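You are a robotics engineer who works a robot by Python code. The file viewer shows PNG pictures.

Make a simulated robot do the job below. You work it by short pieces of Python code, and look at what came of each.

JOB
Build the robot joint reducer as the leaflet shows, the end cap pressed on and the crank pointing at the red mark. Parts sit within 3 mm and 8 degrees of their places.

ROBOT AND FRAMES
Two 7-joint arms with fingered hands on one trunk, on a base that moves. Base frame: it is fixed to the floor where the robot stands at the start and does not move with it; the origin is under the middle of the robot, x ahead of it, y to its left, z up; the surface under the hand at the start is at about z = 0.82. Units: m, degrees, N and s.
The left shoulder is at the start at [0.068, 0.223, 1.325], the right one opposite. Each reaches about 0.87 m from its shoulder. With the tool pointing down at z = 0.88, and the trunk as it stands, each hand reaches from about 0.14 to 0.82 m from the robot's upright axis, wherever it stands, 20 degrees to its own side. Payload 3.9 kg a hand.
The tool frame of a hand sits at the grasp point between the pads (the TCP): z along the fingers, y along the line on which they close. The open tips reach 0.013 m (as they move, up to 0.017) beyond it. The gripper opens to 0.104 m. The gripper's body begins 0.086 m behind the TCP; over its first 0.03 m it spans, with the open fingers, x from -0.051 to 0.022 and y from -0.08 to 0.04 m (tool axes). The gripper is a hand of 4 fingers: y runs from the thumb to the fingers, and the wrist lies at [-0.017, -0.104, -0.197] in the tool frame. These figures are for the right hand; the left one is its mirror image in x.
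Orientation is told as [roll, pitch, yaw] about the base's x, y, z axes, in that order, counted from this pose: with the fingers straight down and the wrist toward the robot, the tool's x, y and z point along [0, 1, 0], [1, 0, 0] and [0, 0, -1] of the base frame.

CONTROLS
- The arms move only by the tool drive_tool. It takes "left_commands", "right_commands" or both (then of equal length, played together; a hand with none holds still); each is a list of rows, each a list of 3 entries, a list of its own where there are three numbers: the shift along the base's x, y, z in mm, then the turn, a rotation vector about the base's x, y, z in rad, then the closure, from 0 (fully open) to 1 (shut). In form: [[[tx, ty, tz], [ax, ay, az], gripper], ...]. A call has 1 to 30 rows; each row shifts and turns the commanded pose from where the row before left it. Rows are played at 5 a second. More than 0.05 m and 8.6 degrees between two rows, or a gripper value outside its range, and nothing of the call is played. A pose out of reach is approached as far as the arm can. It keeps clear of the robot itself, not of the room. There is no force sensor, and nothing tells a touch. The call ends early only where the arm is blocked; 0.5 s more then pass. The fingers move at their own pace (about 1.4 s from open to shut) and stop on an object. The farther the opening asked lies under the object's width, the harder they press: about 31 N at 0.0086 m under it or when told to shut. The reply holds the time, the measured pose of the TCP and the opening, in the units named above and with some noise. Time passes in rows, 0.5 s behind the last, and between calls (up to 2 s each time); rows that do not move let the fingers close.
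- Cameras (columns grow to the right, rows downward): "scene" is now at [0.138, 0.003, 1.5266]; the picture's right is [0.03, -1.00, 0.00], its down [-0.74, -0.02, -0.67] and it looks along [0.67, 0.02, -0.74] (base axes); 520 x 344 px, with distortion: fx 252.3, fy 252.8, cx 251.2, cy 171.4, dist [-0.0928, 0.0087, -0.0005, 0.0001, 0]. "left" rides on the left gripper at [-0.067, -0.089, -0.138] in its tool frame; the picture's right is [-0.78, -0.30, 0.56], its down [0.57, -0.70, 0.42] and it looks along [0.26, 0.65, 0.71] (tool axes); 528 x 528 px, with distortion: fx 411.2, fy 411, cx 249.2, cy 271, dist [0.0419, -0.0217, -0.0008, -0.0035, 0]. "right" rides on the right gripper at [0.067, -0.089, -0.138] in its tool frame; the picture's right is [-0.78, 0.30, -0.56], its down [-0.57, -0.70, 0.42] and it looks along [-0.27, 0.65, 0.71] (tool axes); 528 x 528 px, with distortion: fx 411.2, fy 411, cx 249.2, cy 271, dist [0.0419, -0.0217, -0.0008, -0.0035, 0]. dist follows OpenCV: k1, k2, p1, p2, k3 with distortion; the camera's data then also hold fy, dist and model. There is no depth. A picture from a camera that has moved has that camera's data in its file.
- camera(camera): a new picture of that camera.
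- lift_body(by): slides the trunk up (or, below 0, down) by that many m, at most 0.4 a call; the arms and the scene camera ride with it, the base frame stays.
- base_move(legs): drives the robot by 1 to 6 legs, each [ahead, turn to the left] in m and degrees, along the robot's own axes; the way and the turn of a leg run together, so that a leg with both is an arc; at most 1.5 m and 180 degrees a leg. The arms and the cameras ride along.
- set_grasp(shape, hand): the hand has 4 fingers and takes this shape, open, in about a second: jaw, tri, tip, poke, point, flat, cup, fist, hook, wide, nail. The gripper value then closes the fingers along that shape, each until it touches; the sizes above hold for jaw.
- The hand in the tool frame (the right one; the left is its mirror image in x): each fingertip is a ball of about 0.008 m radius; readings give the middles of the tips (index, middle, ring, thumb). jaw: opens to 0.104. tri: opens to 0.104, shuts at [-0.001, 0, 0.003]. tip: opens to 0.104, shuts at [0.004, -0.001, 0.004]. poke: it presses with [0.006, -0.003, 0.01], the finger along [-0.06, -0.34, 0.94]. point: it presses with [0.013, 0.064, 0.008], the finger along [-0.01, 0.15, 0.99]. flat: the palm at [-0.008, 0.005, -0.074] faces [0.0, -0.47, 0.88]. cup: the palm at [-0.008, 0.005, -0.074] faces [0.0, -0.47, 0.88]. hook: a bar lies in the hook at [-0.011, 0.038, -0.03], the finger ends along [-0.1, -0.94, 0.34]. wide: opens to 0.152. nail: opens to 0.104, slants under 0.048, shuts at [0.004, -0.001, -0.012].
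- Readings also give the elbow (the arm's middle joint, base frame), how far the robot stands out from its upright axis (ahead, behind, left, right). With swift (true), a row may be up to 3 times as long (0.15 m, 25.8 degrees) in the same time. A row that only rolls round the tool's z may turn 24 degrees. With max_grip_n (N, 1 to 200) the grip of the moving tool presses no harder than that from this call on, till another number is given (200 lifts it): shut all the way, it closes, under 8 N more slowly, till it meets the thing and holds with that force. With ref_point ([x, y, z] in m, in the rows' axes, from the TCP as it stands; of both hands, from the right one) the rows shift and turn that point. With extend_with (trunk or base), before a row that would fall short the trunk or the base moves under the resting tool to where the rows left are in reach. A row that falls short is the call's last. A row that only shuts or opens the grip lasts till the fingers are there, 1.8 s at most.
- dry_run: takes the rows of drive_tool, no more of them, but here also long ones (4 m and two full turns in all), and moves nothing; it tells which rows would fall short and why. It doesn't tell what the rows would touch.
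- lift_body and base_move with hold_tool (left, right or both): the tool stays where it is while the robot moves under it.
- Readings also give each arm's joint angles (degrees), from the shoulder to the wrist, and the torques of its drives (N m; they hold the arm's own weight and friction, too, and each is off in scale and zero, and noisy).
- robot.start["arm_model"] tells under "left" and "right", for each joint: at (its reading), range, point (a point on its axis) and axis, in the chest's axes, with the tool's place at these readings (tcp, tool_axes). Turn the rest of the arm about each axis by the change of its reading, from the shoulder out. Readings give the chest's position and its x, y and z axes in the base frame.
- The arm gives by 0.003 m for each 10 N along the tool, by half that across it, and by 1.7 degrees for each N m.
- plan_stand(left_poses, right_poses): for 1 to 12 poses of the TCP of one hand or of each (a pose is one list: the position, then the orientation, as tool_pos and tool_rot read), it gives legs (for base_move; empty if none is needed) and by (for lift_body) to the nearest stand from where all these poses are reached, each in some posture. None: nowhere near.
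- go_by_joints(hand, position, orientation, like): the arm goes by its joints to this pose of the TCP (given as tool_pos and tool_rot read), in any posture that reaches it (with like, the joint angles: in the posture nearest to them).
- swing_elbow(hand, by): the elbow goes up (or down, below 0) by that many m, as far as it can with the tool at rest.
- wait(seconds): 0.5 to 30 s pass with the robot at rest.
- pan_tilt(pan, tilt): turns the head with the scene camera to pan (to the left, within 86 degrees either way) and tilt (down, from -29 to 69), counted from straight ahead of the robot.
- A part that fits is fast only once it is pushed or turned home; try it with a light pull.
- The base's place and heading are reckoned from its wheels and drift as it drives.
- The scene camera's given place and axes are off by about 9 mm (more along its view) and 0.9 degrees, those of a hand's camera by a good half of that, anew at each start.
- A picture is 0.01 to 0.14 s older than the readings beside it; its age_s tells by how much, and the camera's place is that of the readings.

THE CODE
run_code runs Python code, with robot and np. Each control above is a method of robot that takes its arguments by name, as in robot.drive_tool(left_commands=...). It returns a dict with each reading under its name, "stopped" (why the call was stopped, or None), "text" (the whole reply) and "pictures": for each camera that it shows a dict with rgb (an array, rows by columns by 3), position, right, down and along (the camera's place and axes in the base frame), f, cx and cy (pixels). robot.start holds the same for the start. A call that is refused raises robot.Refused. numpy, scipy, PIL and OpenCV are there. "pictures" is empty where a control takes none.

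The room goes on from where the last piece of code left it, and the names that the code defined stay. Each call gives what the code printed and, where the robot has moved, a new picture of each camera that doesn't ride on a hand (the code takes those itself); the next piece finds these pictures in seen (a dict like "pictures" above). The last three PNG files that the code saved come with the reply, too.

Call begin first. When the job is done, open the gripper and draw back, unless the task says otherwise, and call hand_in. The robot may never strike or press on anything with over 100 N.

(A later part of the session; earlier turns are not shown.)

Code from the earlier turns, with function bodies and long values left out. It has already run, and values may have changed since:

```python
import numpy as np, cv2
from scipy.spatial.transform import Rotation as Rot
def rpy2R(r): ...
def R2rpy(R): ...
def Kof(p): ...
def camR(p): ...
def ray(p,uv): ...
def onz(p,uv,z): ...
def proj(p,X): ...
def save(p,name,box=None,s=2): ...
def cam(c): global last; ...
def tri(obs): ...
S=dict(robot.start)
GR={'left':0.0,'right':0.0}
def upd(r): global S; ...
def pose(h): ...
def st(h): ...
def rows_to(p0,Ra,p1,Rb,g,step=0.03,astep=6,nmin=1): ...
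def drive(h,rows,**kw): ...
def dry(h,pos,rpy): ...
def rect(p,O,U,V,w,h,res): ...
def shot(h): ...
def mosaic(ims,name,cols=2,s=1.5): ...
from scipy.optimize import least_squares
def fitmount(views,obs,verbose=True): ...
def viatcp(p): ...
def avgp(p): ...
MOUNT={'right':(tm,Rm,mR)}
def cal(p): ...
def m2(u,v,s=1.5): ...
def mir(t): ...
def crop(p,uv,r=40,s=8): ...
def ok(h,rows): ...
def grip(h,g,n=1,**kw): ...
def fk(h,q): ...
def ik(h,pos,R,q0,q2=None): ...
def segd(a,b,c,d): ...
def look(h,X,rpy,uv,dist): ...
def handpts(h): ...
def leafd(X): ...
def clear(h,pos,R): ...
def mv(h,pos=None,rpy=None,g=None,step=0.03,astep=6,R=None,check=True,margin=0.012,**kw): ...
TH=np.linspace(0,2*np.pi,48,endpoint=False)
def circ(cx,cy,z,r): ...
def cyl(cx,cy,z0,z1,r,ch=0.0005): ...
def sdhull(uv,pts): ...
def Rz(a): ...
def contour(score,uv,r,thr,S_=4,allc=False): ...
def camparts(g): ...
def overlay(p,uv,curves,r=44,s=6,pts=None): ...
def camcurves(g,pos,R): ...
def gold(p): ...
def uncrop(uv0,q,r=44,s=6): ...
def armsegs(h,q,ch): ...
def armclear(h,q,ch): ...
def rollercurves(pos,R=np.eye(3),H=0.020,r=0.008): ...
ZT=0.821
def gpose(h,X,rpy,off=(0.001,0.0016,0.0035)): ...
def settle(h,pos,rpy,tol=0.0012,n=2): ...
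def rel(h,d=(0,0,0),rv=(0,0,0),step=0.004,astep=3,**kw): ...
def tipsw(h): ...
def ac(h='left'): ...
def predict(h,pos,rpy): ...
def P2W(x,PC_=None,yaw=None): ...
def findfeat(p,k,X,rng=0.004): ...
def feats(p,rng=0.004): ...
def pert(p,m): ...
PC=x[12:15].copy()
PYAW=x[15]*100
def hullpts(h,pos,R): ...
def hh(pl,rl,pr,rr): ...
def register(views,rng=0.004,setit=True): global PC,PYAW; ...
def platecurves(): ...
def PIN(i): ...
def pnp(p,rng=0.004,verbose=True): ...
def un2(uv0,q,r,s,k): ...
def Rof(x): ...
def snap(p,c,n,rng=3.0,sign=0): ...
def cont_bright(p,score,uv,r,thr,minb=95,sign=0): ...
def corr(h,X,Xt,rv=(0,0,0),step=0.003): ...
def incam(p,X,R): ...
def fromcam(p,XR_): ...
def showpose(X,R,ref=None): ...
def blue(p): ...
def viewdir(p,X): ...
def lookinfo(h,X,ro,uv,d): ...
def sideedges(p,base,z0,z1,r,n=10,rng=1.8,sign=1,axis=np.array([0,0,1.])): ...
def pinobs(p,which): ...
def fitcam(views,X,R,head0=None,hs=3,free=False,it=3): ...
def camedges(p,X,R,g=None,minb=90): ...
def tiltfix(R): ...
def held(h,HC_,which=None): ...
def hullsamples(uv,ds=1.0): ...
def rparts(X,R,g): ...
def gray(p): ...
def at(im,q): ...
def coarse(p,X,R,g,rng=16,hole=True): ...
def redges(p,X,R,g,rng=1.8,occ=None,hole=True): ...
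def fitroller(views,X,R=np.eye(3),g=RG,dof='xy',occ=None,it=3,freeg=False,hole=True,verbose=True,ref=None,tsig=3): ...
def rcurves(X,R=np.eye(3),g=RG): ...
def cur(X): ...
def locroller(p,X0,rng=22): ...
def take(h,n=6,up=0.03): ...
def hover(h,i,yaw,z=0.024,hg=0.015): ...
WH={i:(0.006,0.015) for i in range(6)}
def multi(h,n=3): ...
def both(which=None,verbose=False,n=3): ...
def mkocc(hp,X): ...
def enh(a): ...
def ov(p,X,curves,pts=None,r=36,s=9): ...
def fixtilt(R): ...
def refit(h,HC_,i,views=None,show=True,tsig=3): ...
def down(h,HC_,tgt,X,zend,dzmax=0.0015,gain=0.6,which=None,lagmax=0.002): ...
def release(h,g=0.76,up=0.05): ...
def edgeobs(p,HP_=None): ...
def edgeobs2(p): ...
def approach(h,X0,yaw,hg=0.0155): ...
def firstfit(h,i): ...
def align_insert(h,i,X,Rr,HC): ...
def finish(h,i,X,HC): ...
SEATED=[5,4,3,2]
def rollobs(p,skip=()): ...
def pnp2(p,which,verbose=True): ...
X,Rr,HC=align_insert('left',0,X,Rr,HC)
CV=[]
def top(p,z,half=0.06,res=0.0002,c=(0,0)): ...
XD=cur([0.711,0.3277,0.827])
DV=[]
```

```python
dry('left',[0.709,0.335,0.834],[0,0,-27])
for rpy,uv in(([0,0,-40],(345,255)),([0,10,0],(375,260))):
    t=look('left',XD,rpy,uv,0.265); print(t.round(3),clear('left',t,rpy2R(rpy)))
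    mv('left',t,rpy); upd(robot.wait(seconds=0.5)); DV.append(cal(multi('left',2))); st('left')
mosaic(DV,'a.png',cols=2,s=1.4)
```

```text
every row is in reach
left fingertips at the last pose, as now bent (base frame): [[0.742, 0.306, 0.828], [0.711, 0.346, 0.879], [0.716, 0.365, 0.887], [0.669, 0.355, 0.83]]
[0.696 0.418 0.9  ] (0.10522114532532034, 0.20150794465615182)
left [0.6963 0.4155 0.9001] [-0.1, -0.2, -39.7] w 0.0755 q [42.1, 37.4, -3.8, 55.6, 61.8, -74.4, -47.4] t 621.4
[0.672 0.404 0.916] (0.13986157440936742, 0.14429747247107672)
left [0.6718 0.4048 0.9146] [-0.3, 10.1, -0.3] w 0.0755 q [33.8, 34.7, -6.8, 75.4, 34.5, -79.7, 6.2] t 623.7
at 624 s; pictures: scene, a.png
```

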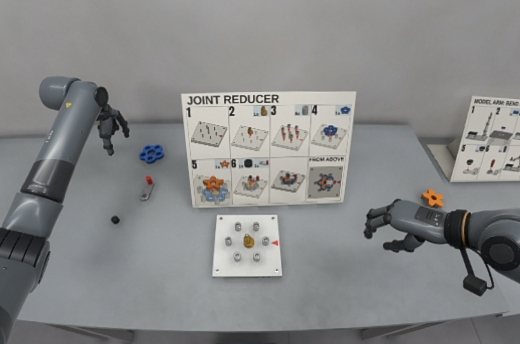

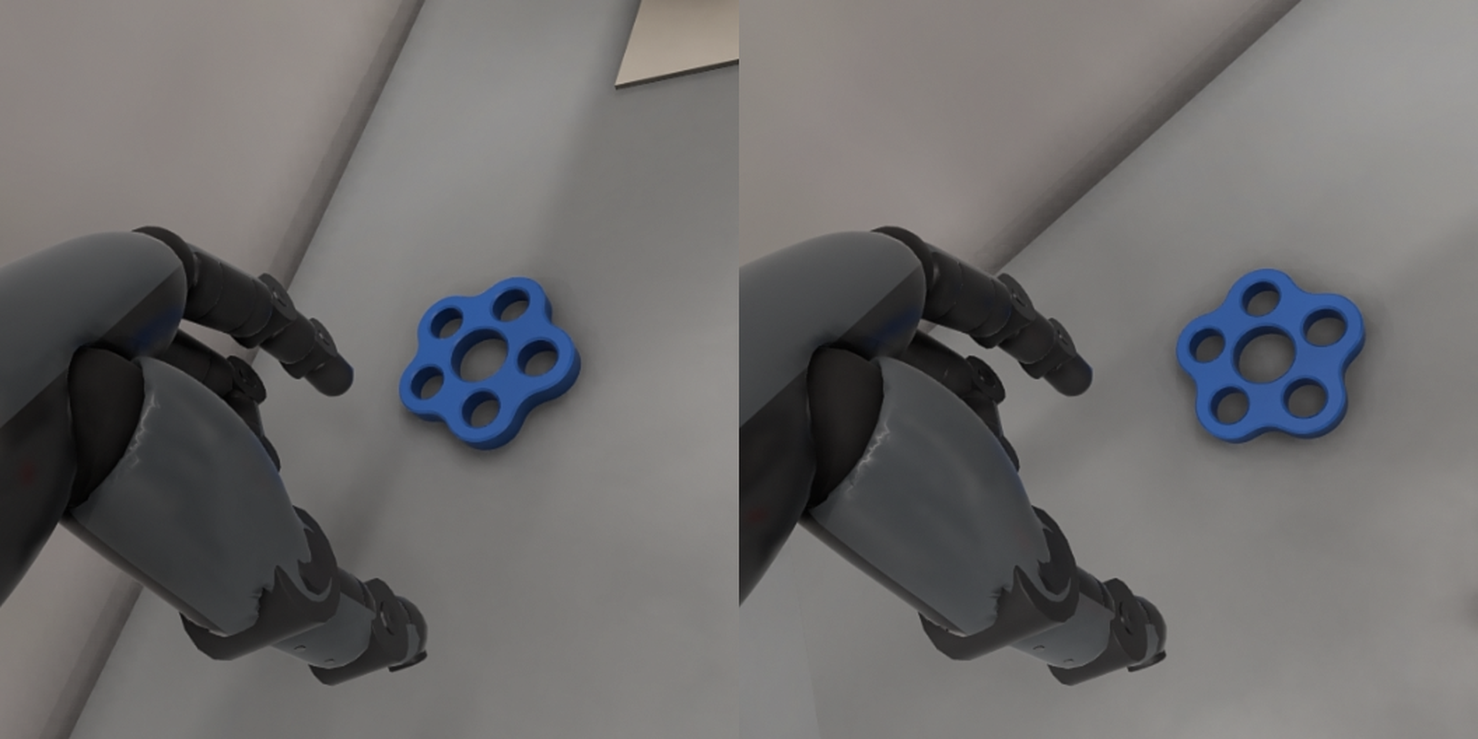

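```python
def loopn(xy,hole=False):
    t=np.roll(xy,-1,0)-np.roll(xy,1,0); t/=np.linalg.norm(t,axis=1,keepdims=True); n=np.c_[t[:,1],-t[:,0]]
    area=np.sum(xy[:,0]*np.roll(xy[:,1],-1)-xy[:,1]*np.roll(xy[:,0],-1))
    return xy,n*np.sign(area)*(-1 if hole else 1)
def c2(cx,cy,r,n=40): t=np.linspace(0,2*np.pi,n,endpoint=False); return np.c_[cx+r*np.cos(t),cy+r*np.sin(t)]
def discm(g):
    e,rr,H,rc,Rh,rh=g; t=np.linspace(0,2*np.pi,300,endpoint=False)
    xy,n=loopn(np.c_[0.045*np.cos(t)+e*np.cos(6*t),0.045*np.sin(t)+e*np.sin(6*t)])
    loops=[(xy-rr*n,n),loopn(c2(0,0,rc,60),True)]+[loopn(c2(Rh*np.cos(a),Rh*np.sin(a),rh),True) for a in np.radians(np.arange(5)*72)]
    return [(loops,0,H,0.001)]
def prof(bodies):
    P=[];N=[]
    for loops,z0,z1,c in bodies:
        for xy,n in loops:
            P.append(np.stack([np.c_[xy-n*i,np.full(len(xy),z)] for i,z in((c,z0),(c*0.3,z0+c*0.3),(0,z0+c),(0,z1-c),(c*0.3,z1-c*0.3),(c,z1))],1)); N.append(np.c_[n,np.zeros(len(n))])
    return np.concatenate(P),np.concatenate(N)
def rmask(p,bodies,X,R,ss=3):
    M=np.zeros((528*ss,528*ss),'u1')
    for loops,z0,z1,c in bodies:
        for z in np.linspace(z0+c*0.6,z1-c*0.6,max(3,int((z1-z0)/0.001))):
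            cv2.fillPoly(M,[np.round(((proj(p,np.c_[xy,np.full(len(xy),z)]@R.T+X)+0.5)*ss-0.5)*16).astype('i4') for xy,n in loops],1,cv2.LINE_8,4)
    return lambda q: M[np.clip(np.round((q[:,1]+0.5)*ss-0.5).astype(int),0,528*ss-1),np.clip(np.round((q[:,0]+0.5)*ss-0.5).astype(int),0,528*ss-1)]>0
def siledges(p,bodies,X,R,test,rng=2.5,sign=0,wmin=6):
    P,N=prof(bodies); Pw=P@R.T+X; uv=proj(p,Pw.reshape(-1,3)).reshape(len(P),-1,2)
    T_=np.cross([0,0,1.],N)@R.T; t=proj(p,Pw[:,2]+T_*1e-4)-uv[:,2]; t/=np.linalg.norm(t,axis=1,keepdims=True)+1e-12; n=np.c_[t[:,1],-t[:,0]]
    n*=np.sign(((proj(p,Pw[:,2]+N@R.T*1e-4)-uv[:,2])*n).sum(1))[:,None]
    j=(uv*n[:,None]).sum(2).argmax(1); i=np.arange(len(P)); C=uv[i,j]; m=rmask(p,bodies,X,R)
    k=~m(C+1.2*n)&~m(C+3*n)&m(C-1.5*n)&m(C-3*n)&(C.min(1)>6)&(C.max(1)<522)
    k&=test(p,C,n,rng); i,j,C,n=i[k],j[k],C[k],n[k]
    if len(i)==0: return i,j,C,n
    c,w=snap(p,C,n,rng,sign); k=w>wmin
    return i[k],j[k],c[k],n[k]
def fitshape(views,model,g,X,R,test,dof=(0,1,5),freeg=(),rngs=(4,2.5,2,1.5),verbose=True,ref=None,prior=None):
    g=np.array(g,float); x=np.r_[X,0,0,0,g]; idx=list(dof)+[6+k for k in freeg]; x0=x.copy()
    def un(x): return x[:3],Rot.from_rotvec(x[3:6]*30).as_matrix()@R,x[6:]
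    for rng in rngs:
        X_,R_2,g_=un(x); E=[siledges(p,model(g_),X_,R_2,test,rng) for p in views]; P0=prof(model(g_))[0]
        def f(y):
            z=x.copy(); z[idx]=y; X_,R_2,g_=un(z); P=prof(model(g_))[0] if freeg else P0
            r=[((proj(p,P[i,j]@R_2.T+X_)-c)*n).sum(1) for p,(i,j,c,n) in zip(views,E) if len(i)]
            return np.concatenate(r+[(y-x0[idx])/(0.01 if prior is None else np.array(prior))*0.3])
        s=least_squares(f,x[idx],loss='cauchy' if rng<3 else 'soft_l1',f_scale=0.4,x_scale=0.001); x[idx]=s.x
    X_,R_2,g_=un(x)
    if verbose: showpose(X_,R_2,np.zeros(3) if ref is None else ref); print('  n',[len(e[0]) for e in E],'med',np.median(np.abs(s.fun)).round(2),(g_*1000).round(2) if freeg else '')
    return X_,R_2,[e[2] for e in E],g_
def mcurves(bodies,X,R,bottom=True): return [np.c_[xy,np.full(len(xy),z)]@R.T+X for loops,z0,z1,c in bodies for xy,n in loops for z in((z0+c/2,z1-c/2) if bottom else (z1-c/2,))]
def tblue(p,C,n,rng):
    b=blue(p); G=gray(p); d=rng+1
    return (at(b,C-d*n)>18)&(at(b,C+d*n)<9)&(at(G,C+d*n)>55)
DG=np.array([4.5,8.6,11,13.2,26.3,8.2])/1000
XD0=XD.copy(); XD0[2]=ZT
XD1,RD,E,_=fitshape(DV,discm,DG,XD0,Rz(-30),tblue,rngs=(6,4,3))
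XD1,RD,E,DG=fitshape(DV,discm,DG,XD1,RD,tblue,dof=(0,1,2,5),freeg=range(6))
mosaic([overlay(p,proj(p,XD1)[0],mcurves(discm(DG),XD1,RD),r=85,s=4,pts=e) for p,e in zip(DV,E)],'a.png',cols=2,s=1)
```

```text
pos [709.9  335.45 821.  ] tilt about x,y [-0.  0.] head -30.1
  n [392, 485] med 0.6 
pos [711.27 334.93 817.73] tilt about x,y [-0.  0.] head -30.0
  n [387, 425] med 0.2 [ 4.58  8.09 12.33 13.76 26.93  8.82]
at 624 s; pictures: a.png
```

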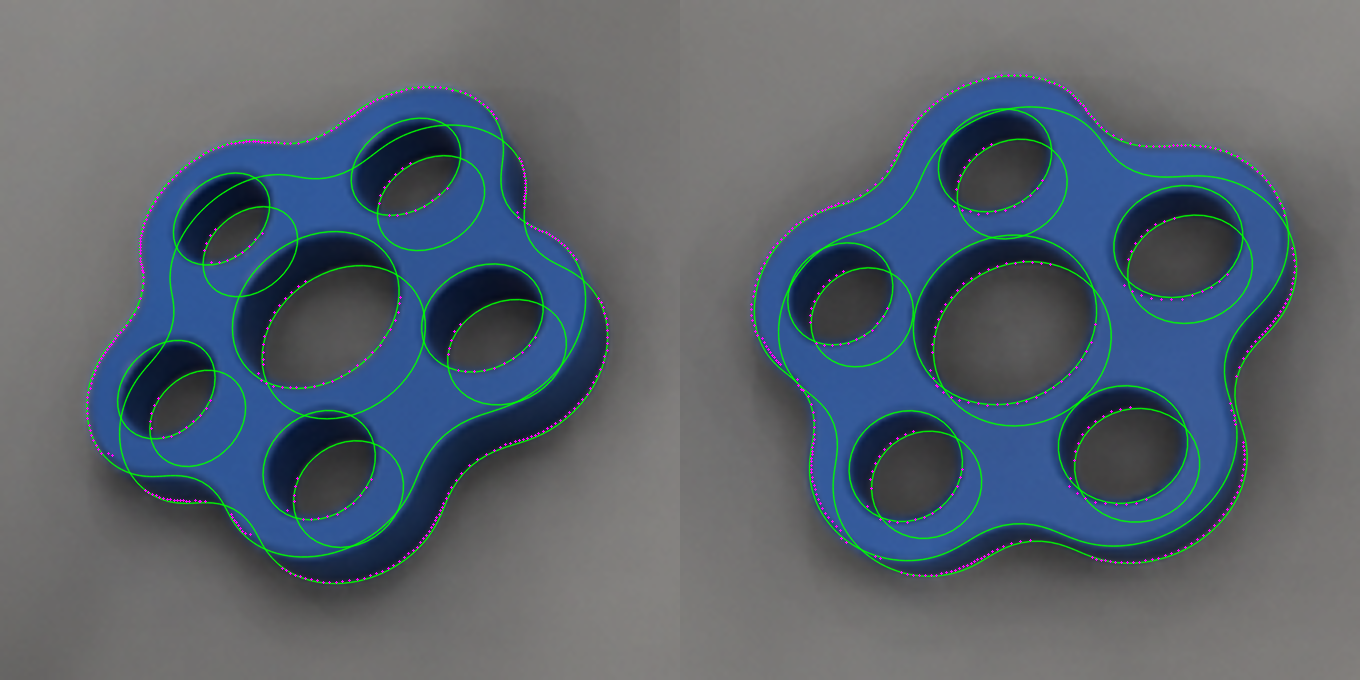

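```python
XD1[2]=ZT; XD1,RD,E,DG=fitshape(DV,discm,DG,XD1,RD,tblue,dof=(0,1,5),freeg=range(6))
hd=np.degrees(np.arctan2(RD[1,0],RD[0,0])); pd=hd-3.0
u=np.array([np.cos(np.radians(pd)),np.sin(np.radians(pd)),0])
mid=XD1+u*(0.0410-0.0320)/2+[0,0,0.0095]
yaw=pd+7.6; rp=[0,0,yaw]; gd=mid-rpy2R(rp)@np.array([-0.0055,-0.001,0.0036]); print(gd,yaw)
mv('left',gd+[0,0,0.05],rp,g=0.14); mv('left',gd+[0,0,0.022],rp,step=0.008); a=cal(shot('left')); st('left'); print(S['left_fingertips'])
Xa,Ra,E,_=fitshape([a],discm,DG,XD1,RD,tblue,dof=(0,1,2,5))
save(overlay(a,proj(a,XD1)[0],mcurves(discm(DG),XD1,RD),r=130,s=4,pts=E[0]),'a.png',s=1)
```

```text
pos [710.47 335.42 821.  ] tilt about x,y [-0.  0.] head -30.1
  n [389, 432] med 0.37 [ 4.51  7.84  9.6  13.17 26.77  8.25]
[0.71751128 0.33750013 0.8341    ] -25.45693107897626
left [0.7185 0.3389 0.8545] [0.0, 0.0, -25.3] w 0.0901 q [37.5, 29.5, -10.7, 62.8, 47.1, -62.4, -22.6] t 626.8
[[-0.0125, 0.051, 0.0048], [0.0109, -0.0027, -0.0465], [0.0303, -0.0068, -0.0546], [0.0003, -0.0533, 0.0031]]
pos [709.46 335.85 821.57] tilt about x,y [-0.  0.] head -30.1
  n [192] med 0.2
at 627 s; pictures: scene, a.png
```

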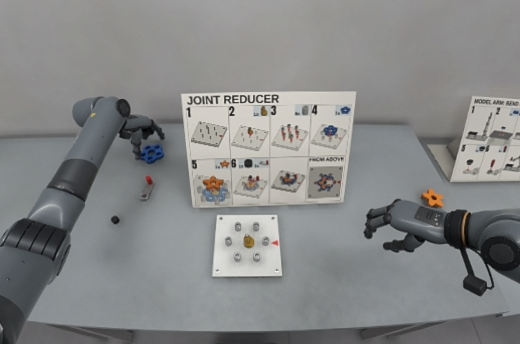

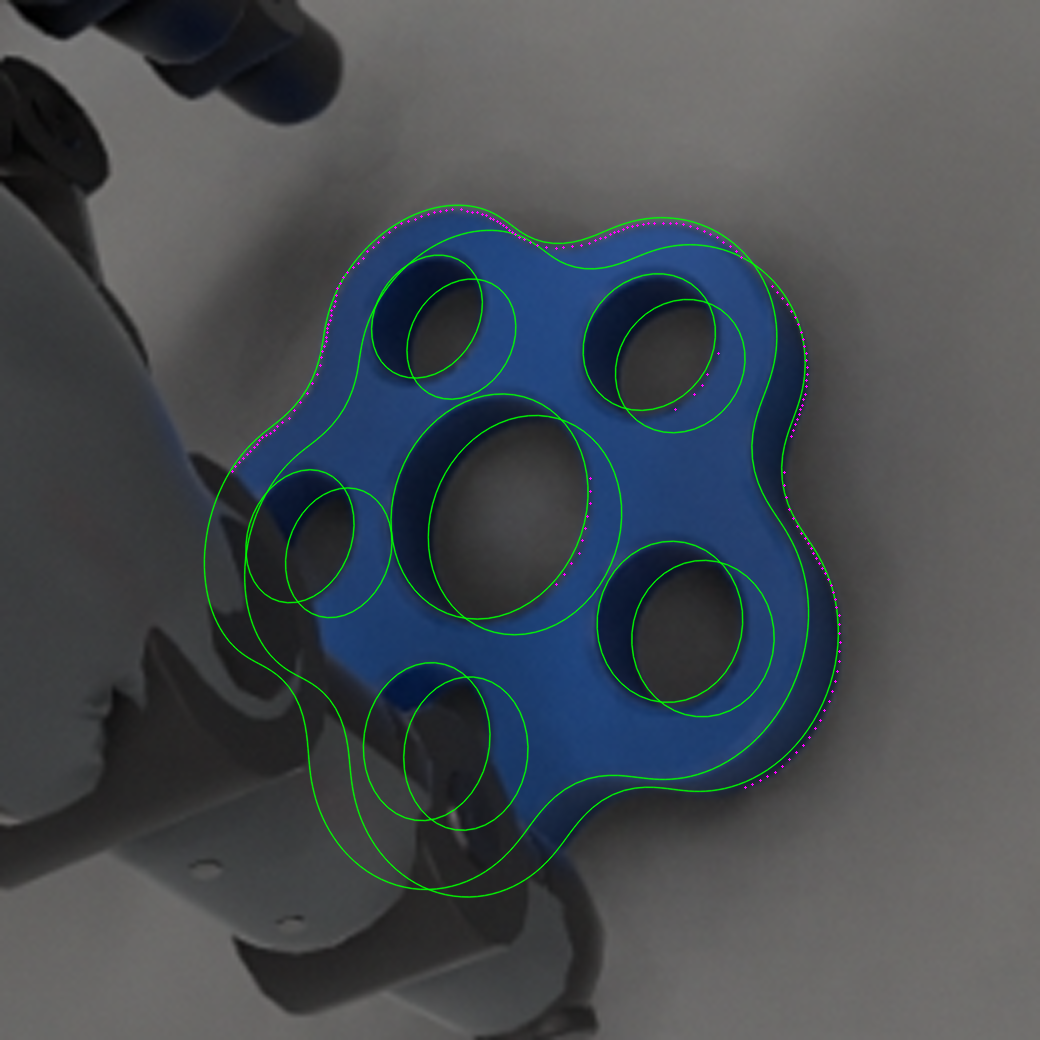

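```python
p=(a['position']-camR(a)@MOUNT['left'][2][:3]-a['R']@MOUNT['left'][0]); tg=gd+(Xa-XD1)*[0.7,0.7,0]
rel('left',np.r_[(tg-p)[:2],-0.005]); rel('left',(0,0,(tg-p)[2]+0.005+0.002),step=0.004)
for i in range(4):
    upd(robot.wait(seconds=0.5)); print(S['left_tool_pos'],S['left_tool_rot'],tipsw('left')[[0,3],2],S['left_joint torques'],S['left_joint angles'])
    if tipsw('left')[0,2]<0.8285: break
    rel('left',(0,0,-0.001))
b=cal(shot('left')); st('left')
save(overlay(b,proj(b,XD1)[0],mcurves(discm(DG),Xa,Ra),r=130,s=4),'a.png',s=1)
```

```text
[0.7154, 0.3378, 0.8368] [0.0, 0.0, -25.3] [0.832  0.8337] [16.2, 6.88, 4.49, 5.88, -0.44, 0.55, 0.15] [36.9, 28.6, -11.1, 61.0, 47.1, -60.3, -23.7]
[0.7155, 0.3389, 0.8358] [0.0, 0.0, -25.3] [0.831  0.8327] [16.03, 6.47, 4.57, 5.7, -0.49, 0.53, 0.12] [37.0, 28.6, -11.1, 60.7, 47.2, -60.1, -24.0]
[0.7161, 0.34, 0.8343] [0.0, 0.0, -25.3] [0.8295 0.8312] [16.26, 6.48, 4.45, 6.13, -0.53, 0.54, 0.12] [37.0, 28.6, -11.1, 60.4, 47.2, -60.0, -24.1]
[0.7153, 0.3394, 0.8331] [0.0, 0.0, -25.3] [0.8283 0.83  ] [16.2, 6.21, 4.42, 6.16, -0.48, 0.58, 0.12] [37.1, 28.5, -11.1, 60.2, 47.3, -59.8, -24.2]
left [0.7153 0.3394 0.8331] [0.0, 0.0, -25.3] w 0.0901 q [37.1, 28.5, -11.1, 60.2, 47.3, -59.8, -24.2] t 632.7
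at 633 s; pictures: scene, a.png
```

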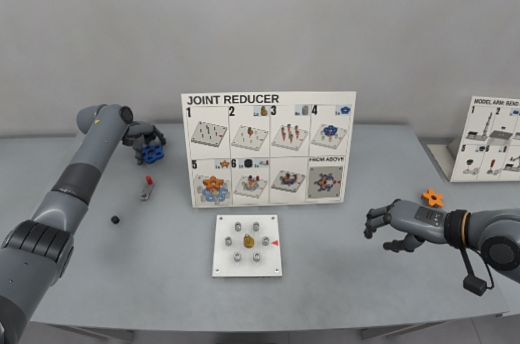

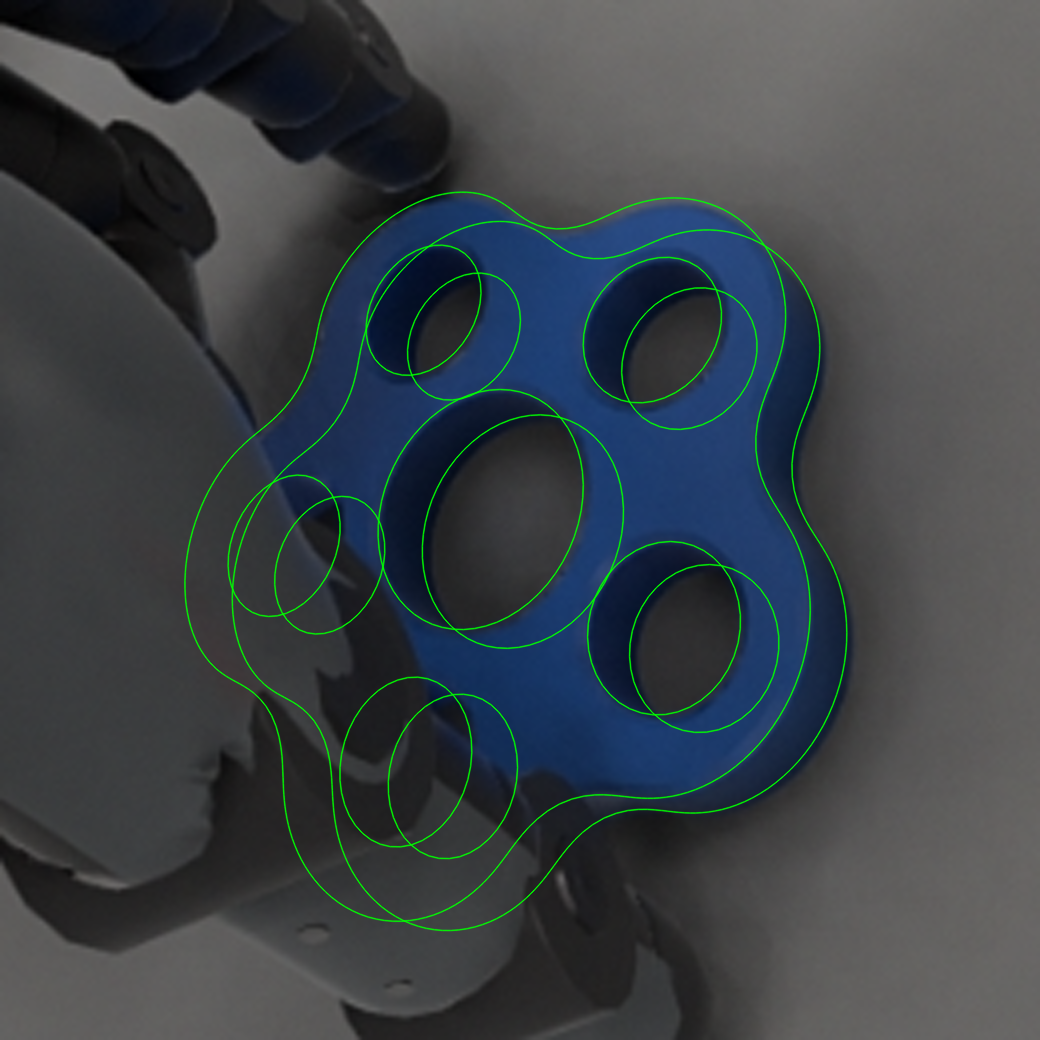

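```python
rel('left',(0.0005,-0.001,-0.001)); upd(robot.wait(seconds=0.5)); print(S['left_tool_pos'],S['left_tool_rot'],S['left_fingertips'],S['left_joint torques'])
grip('left',1.0,max_grip_n=7.5); grip('left',1.0,3); a=cal(shot('left')); print(S['left_fingertips'],S['left_gripper_width']); st('left')
Xa,Ra,E,_=fitshape([a],discm,DG,XD1,RD,tblue,dof=(0,1,5),rngs=(6,4,2.5,2))
rel('left',(0,0,0.012),step=0.003); b=cal(shot('left')); print(S['left_fingertips'],S['left_gripper_width']); st('left')
Xb,Rb=fromcam(b,incam(a,Xa,Ra))
mosaic([overlay(p,proj(p,X)[0],mcurves(discm(DG),X,R),r=130,s=3) for p,X,R in((a,Xa,Ra),(b,Xb,Rb))],'a.png',s=1)
```

```text
[0.7177, 0.3381, 0.8312] [0.0, 0.0, -25.3] [[-0.0125, 0.051, 0.0048], [0.0109, -0.0027, -0.0465], [0.0303, -0.0068, -0.0546], [0.0003, -0.0533, 0.0031]] [15.93, 6.9, 4.28, 5.7, -0.47, 0.52, 0.11]
[[-0.0098, 0.0364, 0.0036], [0.0098, -0.0027, -0.057], [0.0303, -0.0068, -0.0633], [0.0008, -0.0409, 0.0037]] 0.0635
left [0.7172 0.3374 0.8321] [0.0, -0.1, -25.3] w 0.0635 q [37.3, 28.4, -11.2, 59.7, 47.3, -59.5, -24.3] t 636.2
pos [710.67 337.5  821.  ] tilt about x,y [-0.  0.] head -30.5
  n [92] med 0.23 
[[-0.0103, 0.0361, 0.0054], [0.0109, -0.0009, -0.0565], [0.0303, -0.005, -0.0647], [0.0008, -0.0409, 0.0037]] 0.0642
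left [0.7168 0.3393 0.845 ] [-0.1, 0.0, -25.3] w 0.0642 q [37.3, 29.0, -10.9, 61.5, 47.1, -61.1, -23.3] t 637.8
at 638 s; pictures: scene, a.png
```

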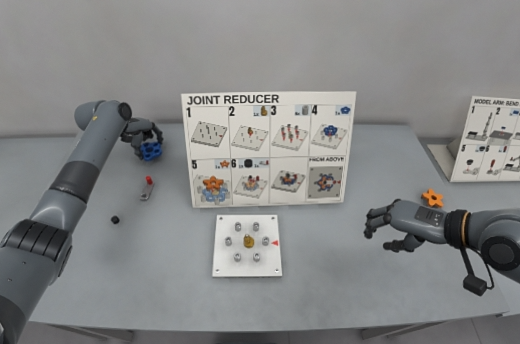

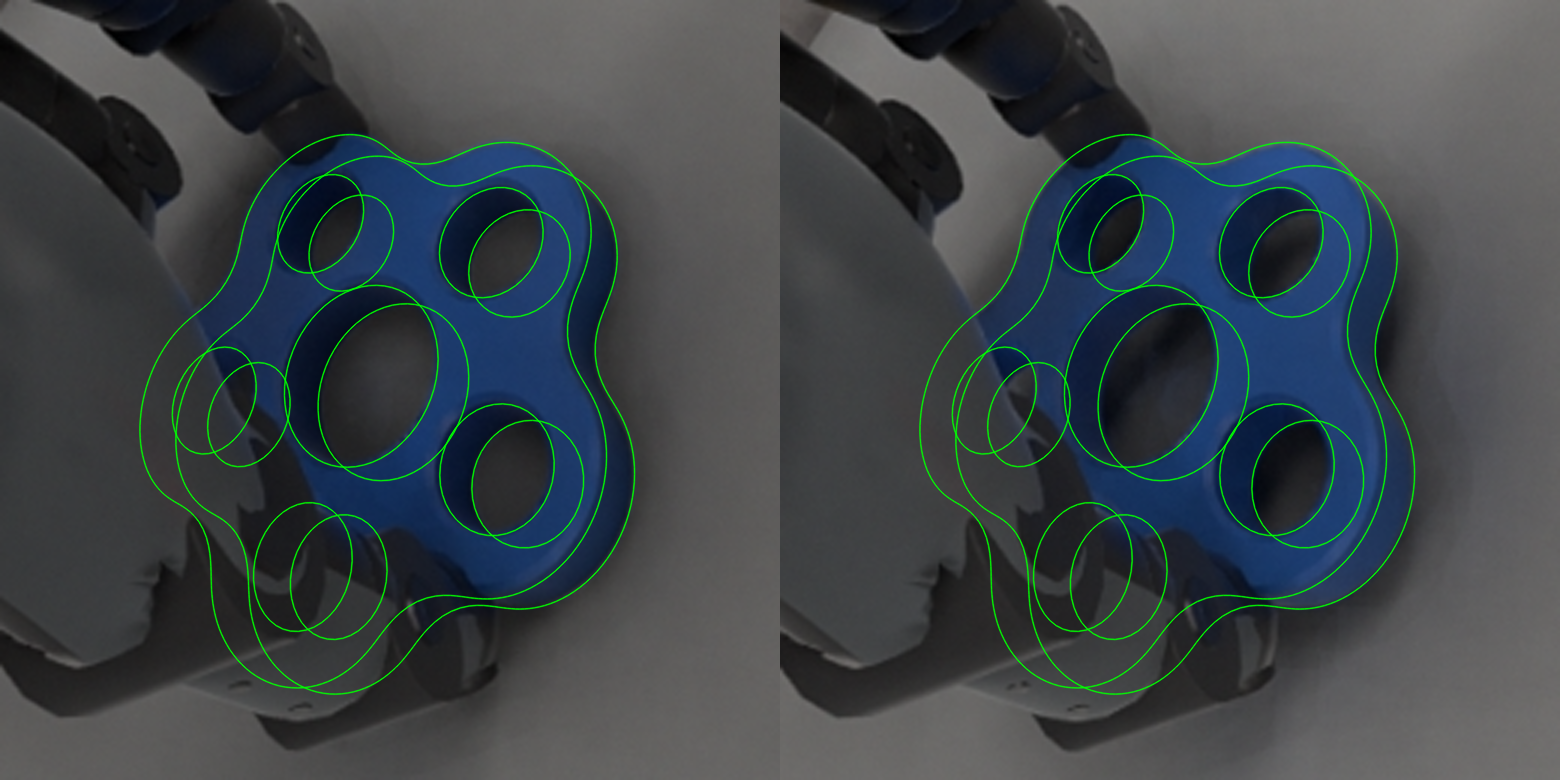

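```python
Xb,Rb,E,g=fitshape([b],discm,DG,Xb,Rb,tblue,dof=(0,1,2,3,4,5),rngs=(3,2,2))
tcp=b['position']-camR(b)@MOUNT['left'][2][:3]-b['R']@MOUNT['left'][0]
T=tcp+b['tips']@b['R'].T; print(((T-Xb)@Rb*1000).round(1))
uv=proj(b,T[0])[0]
sph=[T[0]+0.008*(np.cos(TH)[:,None]*b['right']+np.sin(TH)[:,None]*b['down']),T[3]+0.008*(np.cos(TH)[:,None]*b['right']+np.sin(TH)[:,None]*b['down'])]
q=dict(b); q['rgb']=(np.clip(b['rgb']/130.,0,1)**0.7*255).astype('u1')
mosaic([overlay(q,uv,sph,r=44,s=8),overlay(q,proj(b,T[3])[0],sph,r=44,s=8)],'a.png',s=1)
```

```text
pos [710.27 339.92 833.88] tilt about x,y [-0.8 -0.1] head -31.1
  n [104] med 0.15 
[[ 43.2  -4.    5.9]
 [  4.8  12.7  68.3]
 [ -1.2  31.5  76.7]
 [-34.5  -0.7   8.3]]
at 638 s; pictures: a.png
```

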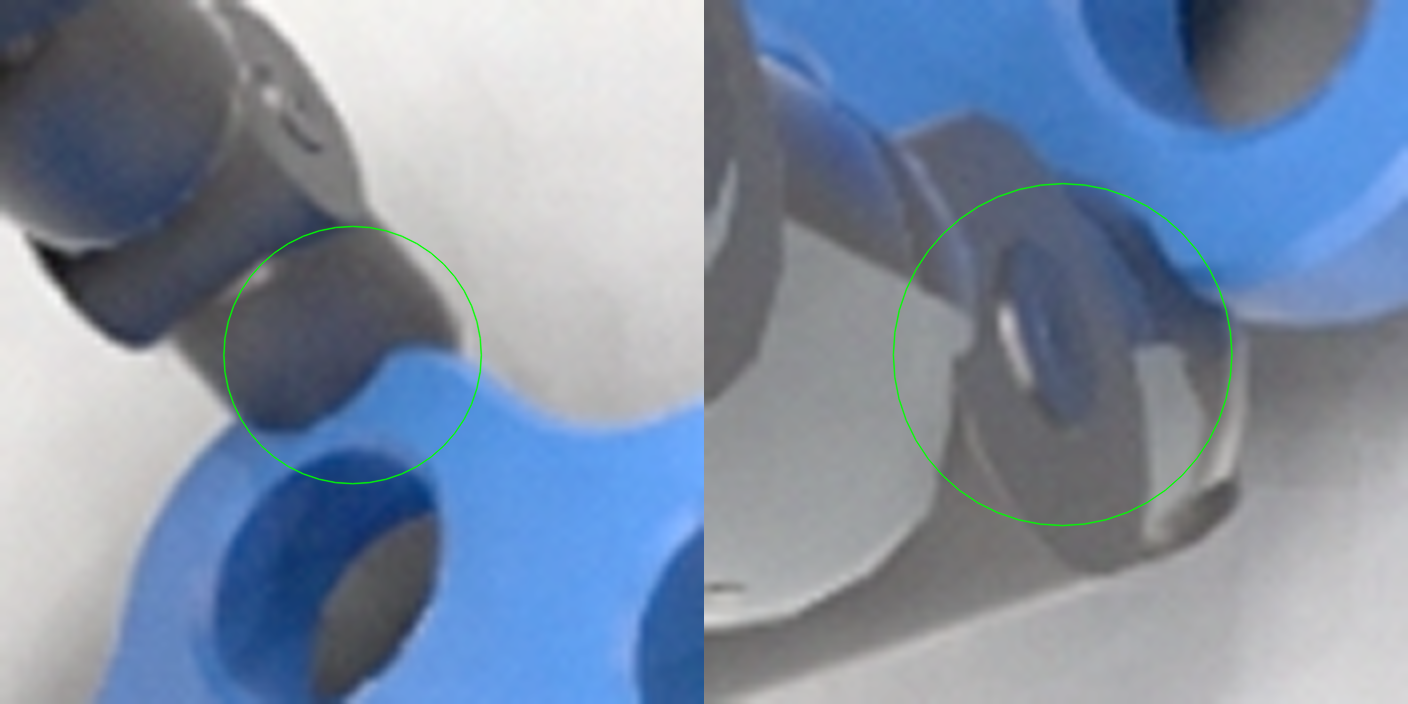

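```python
HD=incam(b,Xb,Rb)
p,_=pose('left'); mv('left',[p[0],p[1],0.92],step=0.01); mv('left',[0.47,0.30,0.93],[0,0,-35],step=0.02)
upd(robot.lift_body(by=0.1)); print(S['chest position']); st('left'); st('right')
upd(robot.swing_elbow(hand='right',by=-0.12)); st('right')
b=cal(shot('left')); Xb,Rb=fromcam(b,HD); Xb,Rb,E,g=fitshape([b],discm,DG,Xb,Rb,tblue,dof=(0,1,2,3,4,5),rngs=(3,2,2)); print(S['left_fingertips'])
HD=incam(b,Xb,Rb)
ro=[0,-12,42]; to,k,z=lookinfo('right',PC+[0,0,0.03],ro,(140,200),0.33); print(hh(PC+[0,0,0.06],[0,0,-48],to,ro))
mv('right',to,ro); st('right')
save(overlay(b,proj(b,Xb)[0],mcurves(discm(DG),Xb,Rb),r=130,s=3,pts=E[0]),'a.png',s=1)
```

```text
[0.0098, 0.0132, 1.323]
left [0.4709 0.2998 1.0309] [0.1, -0.1, -35.2] w 0.0642 q [-5.4, 34.2, 4.1, 130.8, 50.1, -84.0, -13.7] t 644.6
right [ 0.3716 -0.2627  1.0399] [0.4, -10.3, 48.1] w 0.0235 q [-66.7, 85.2, 38.1, 143.8, 97.7, -24.9, -29.5] t 644.6
right [ 0.3714 -0.2627  1.0402] [0.4, -10.3, 48.1] w 0.0235 q [-66.7, 85.1, 38.1, 143.8, 97.7, -25.0, -29.5] t 645.1
pos [ 463.38  302.82 1022.63] tilt about x,y [1.8 2.3] head -39.2
  n [276] med 0.35 
[[-0.0103, 0.0361, 0.0054], [0.0109, -0.0009, -0.0565], [0.0293, -0.0038, -0.0638], [0.0008, -0.0409, 0.0037]]
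[0, -12, 42] (140, 200) [ 0.34  -0.148  0.951] view (np.float64(44.0), np.float64(36.0), np.float64(0.34)) zmin 0.925 hh 0.358 [0.467 0.181]
0.057
DRY: right hand would fall short: row 1, 2, 3, 4, 5 (row 1: joint 1, 4 at its end (1 is at the shoulder); short by 0.026 m and 1.0 degrees; another posture of the arm reaches the last pose; with extend_with the robot looks for a place from which the rows are in reach)
Traceback (most recent call last):
  File "code108", line 9, in <module>
    mv('right',to,ro); st('right')
    ~~^^^^^^^^^^^^^^^
  File "code33", line 31, in mv
    if check and not ok(h,rows if len(rows)<=30 else rows_to(p0,Ra,p1,Rb,GR[h],0.04,8)): raise RuntimeError('short')
                                                                                         ^^^^^^^^^^^^^^^^^^^^^^^^^^^
RuntimeError: short
at 646 s; pictures: scene
```

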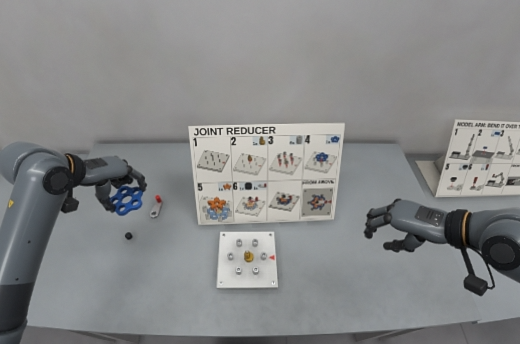

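```python
mv('right',[0.42,-0.34,1.06],[0,0,45]); st('right')
r=upd(robot.go_by_joints(hand='right',position=[0.40,-0.34,1.06],orientation=[0,0,45],like=[-15,35,15,130,65,-90,-35])); st('right')
mv('right',to,ro); st('right')
b=cal(shot('left')); Xb,Rb=fromcam(b,HD); Xb,Rb,E,g=fitshape([b],discm,DG,Xb,Rb,tblue,dof=(0,1,2,3,4,5),rngs=(3,2,2)); print(S['left_fingertips'])
save(overlay(b,proj(b,Xb)[0],mcurves(discm(DG),Xb,Rb),r=130,s=3,pts=E[0]),'a.png',s=1)
```

```text
right [ 0.4188 -0.3384  1.0595] [0.0, 0.3, 45.2] w 0.0235 q [-46.7, 85.3, 33.2, 131.2, 99.5, -46.4, -25.8] t 647.3
right [ 0.4011 -0.3397  1.0607] [-0.2, 0.1, 45.1] w 0.0235 q [-17.5, 35.9, 26.5, 136.1, 71.2, -92.1, -30.3] t 649.4
right [ 0.3394 -0.1474  0.9511] [0.2, -12.0, 42.0] w 0.0235 q [-32.6, 72.0, -29.5, 143.0, 6.6, -23.8, 29.6] t 652.9
pos [ 464.29  303.5  1022.38] tilt about x,y [2.1 1.8] head -40.1
  n [273] med 0.35 
[[-0.0103, 0.0361, 0.0054], [0.0109, -0.0009, -0.0565], [0.0293, -0.0038, -0.0638], [0.0024, -0.042, 0.0036]]
at 653 s; pictures: scene, a.png
```

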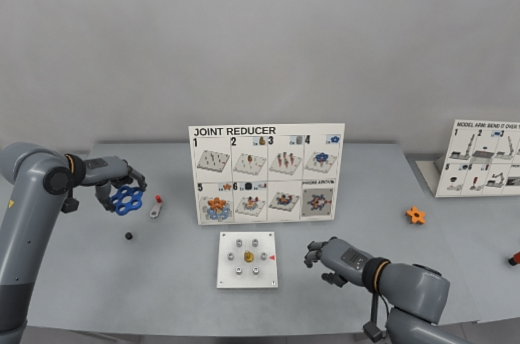

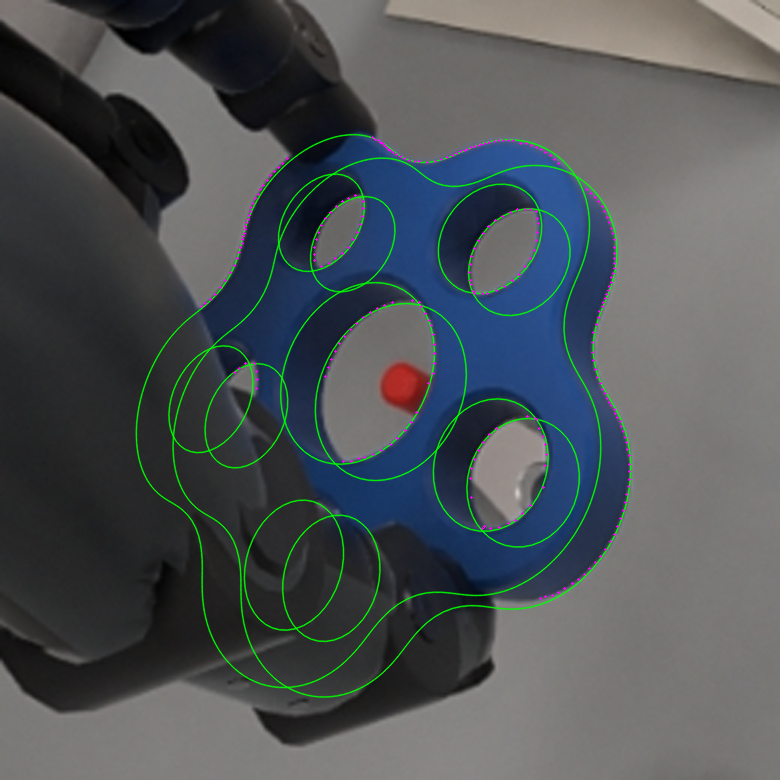

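```python
DT=P2W([0,-0.0045,0]); DH=PYAW-54
def moveto(h,X,R,Xt,Rt,**kw):
    p,Rh=pose(h); D=Rt@R.T; return mv(h,Xt+D@(p-X),R=D@Rh,**kw)
Rb=Rz(-40.0); HD=incam(b,Xb,Rb)
moveto('left',Xb,Rb,DT+[0,0,0.085],Rz(DH),step=0.02); rel('left',(0,0,-0.028),step=0.007)
V_=both(verbose=True); X,R=fromcam(V_[0],HD); showpose(X,R,DT)
DG=np.array([4.5,8.5,11.5,13.4,26.5,8.5])/1000
X,R,E,_=fitshape(V_,discm,DG,X,R,tblue,dof=range(6),ref=DT)
X,R,E,DG=fitshape(V_,discm,DG,X,R,tblue,dof=range(6),freeg=range(6),ref=DT,rngs=(2.5,2,1.5))
mosaic([overlay(p,proj(p,X)[0],mcurves(discm(DG),X,R),r=r,s=s,pts=e) for p,e,r,s in zip(V_,E,(130,78),(3,5))],'a.png',s=1)
```

```text
left ['SFL', 'SNR', 'T'] [] [] [3, 3, 3, 3] [(4, [-1.9, -0.8])]
right ['SFR', 'SNR', 'T'] [] [] [0, 0, 1] [(4, [0.2, -0.1]), (0, [0.0, -0.1])]
pos [ 0.77  0.69 56.45] tilt about x,y [0.2 0.1] head -52.0
pos [ 1.05 -0.75 53.54] tilt about x,y [0.1 1.4] head -51.2
  n [262, 244] med 0.14 
pos [ 1.19 -0.64 53.69] tilt about x,y [0.1 1.3] head -51.2
  n [257, 246] med 0.11 [ 4.47  8.25 11.02 13.06 26.42  8.22]
at 659 s; pictures: scene, a.png
```

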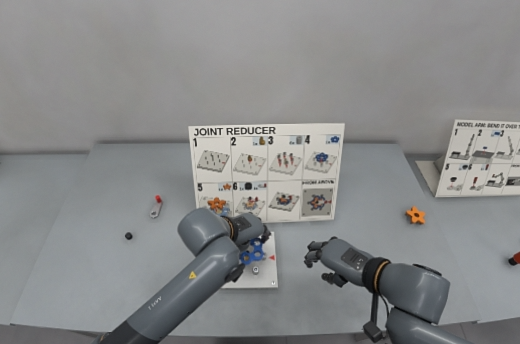

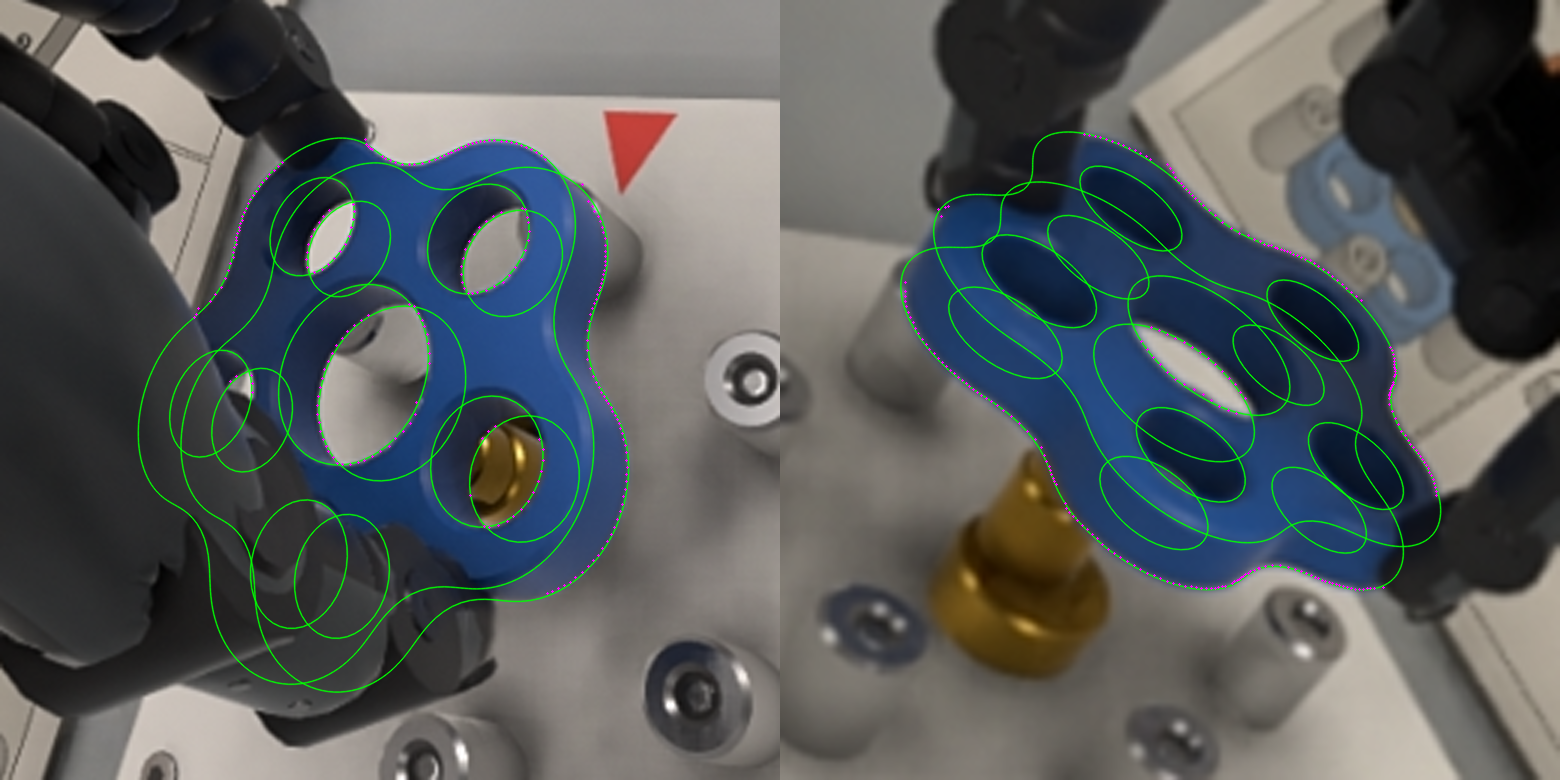

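```python
def headof(R): return np.degrees(np.arctan2(R[1,0],R[0,0]))
def pfit(h,HC_,model,g,test,ref,show=False,n=2,box=((130,3),(78,5)),**kw):
    V_=both(n=n); hp=V_[0] if h=='left' else V_[1]; X,R=fromcam(hp,HC_)
    X,R,E,_=fitshape(V_,model,g,X,R,test,dof=range(6),ref=ref,rngs=(3,2,1.5),**kw)
    if show:
        bx=box if h=='left' else box[::-1]
        mosaic([overlay(p,proj(p,X)[0],mcurves(model(g),X,R),r=r,s=s,pts=e) for p,e,(r,s) in zip(V_,E,bx)],'a.png',s=1)
    return X,R,incam(hp,X,R),V_
def servo(h,X,R,Xt,head,gain=0.85,step=0.002):
    dh=(head-headof(R)+180)%360-180; t=tiltfix(R)
    Xt=np.array(Xt); Xt=np.r_[X[:2]+(Xt-X)[:2]*gain,Xt[2]]
    corr(h,X,Xt,(t[0]*gain,t[1]*gain,dh*gain),step=step)
HD=incam(V_[0],X,R)
for z in(0.048,0.040,0.031,0.0245):
    servo('left',X,R,DT+[0,0,z],DH); X,R,HD,V_=pfit('left',HD,discm,DG,tblue,DT,show=True)
```

```text
pos [ 0.62  0.35 48.85] tilt about x,y [0.3 0.1] head -52.9
  n [256, 250] med 0.12 
pos [-1.35 -0.17 39.67] tilt about x,y [-0.7  0.3] head -51.8
  n [247, 235] med 0.14 
pos [ 0.39  0.51 31.64] tilt about x,y [ 0.2 -0.4] head -52.8
  n [248, 212] med 0.18 
pos [-0.02 -0.69 24.95] tilt about x,y [0.2 0. ] head -52.4
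  n [218, 231] med 0.15
at 665 s; pictures: scene, a.png
```

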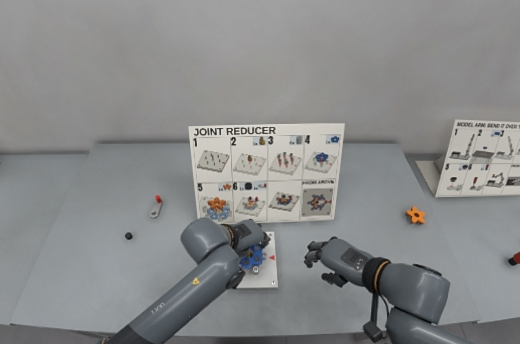

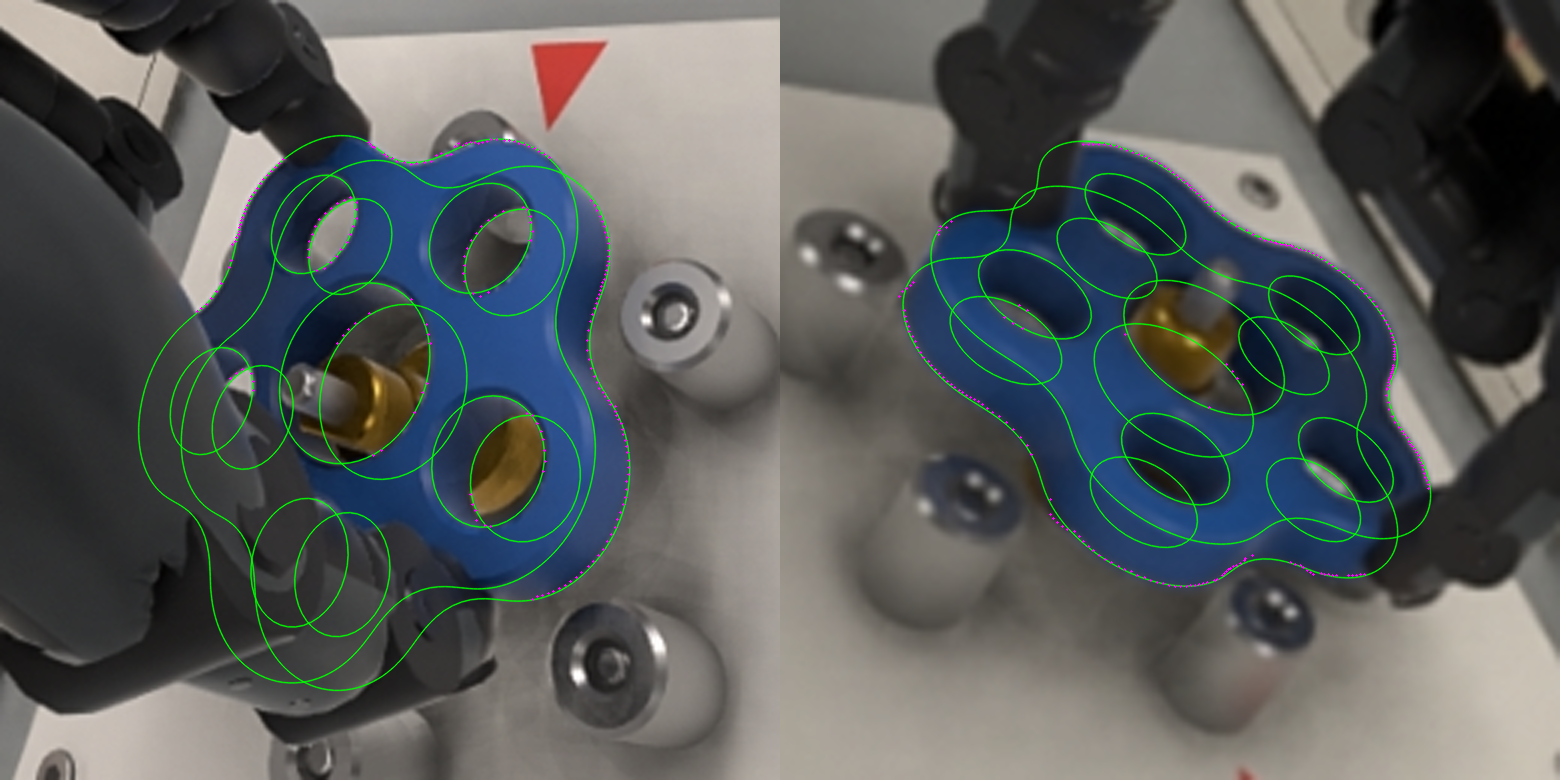

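```python
for z in(0.0225,0.0200,0.0170,0.0140):
    servo('left',X,R,DT+[0,0,z],DH,gain=0.5,step=0.001); X,R,HD,V_=pfit('left',HD,discm,DG,tblue,DT,show=True)
    if X[2]-DT[2]>z+0.002 or np.abs(tiltfix(R)).max()>2.5: print('resist'); break
print(S['left_fingertips'])
```

```text
pos [ 0.21 -0.6  22.03] tilt about x,y [-0.5  0.1] head -52.4
  n [189, 217] med 0.14 
pos [-1.04 -0.64 19.09] tilt about x,y [-3.3  5. ] head -52.1
  n [171, 185] med 0.13 
resist
[[-0.0102, 0.0365, 0.0039], [0.0109, -0.0009, -0.0565], [0.0293, -0.0038, -0.0638], [0.0012, -0.0413, 0.0033]]
at 668 s; pictures: scene, a.png
```

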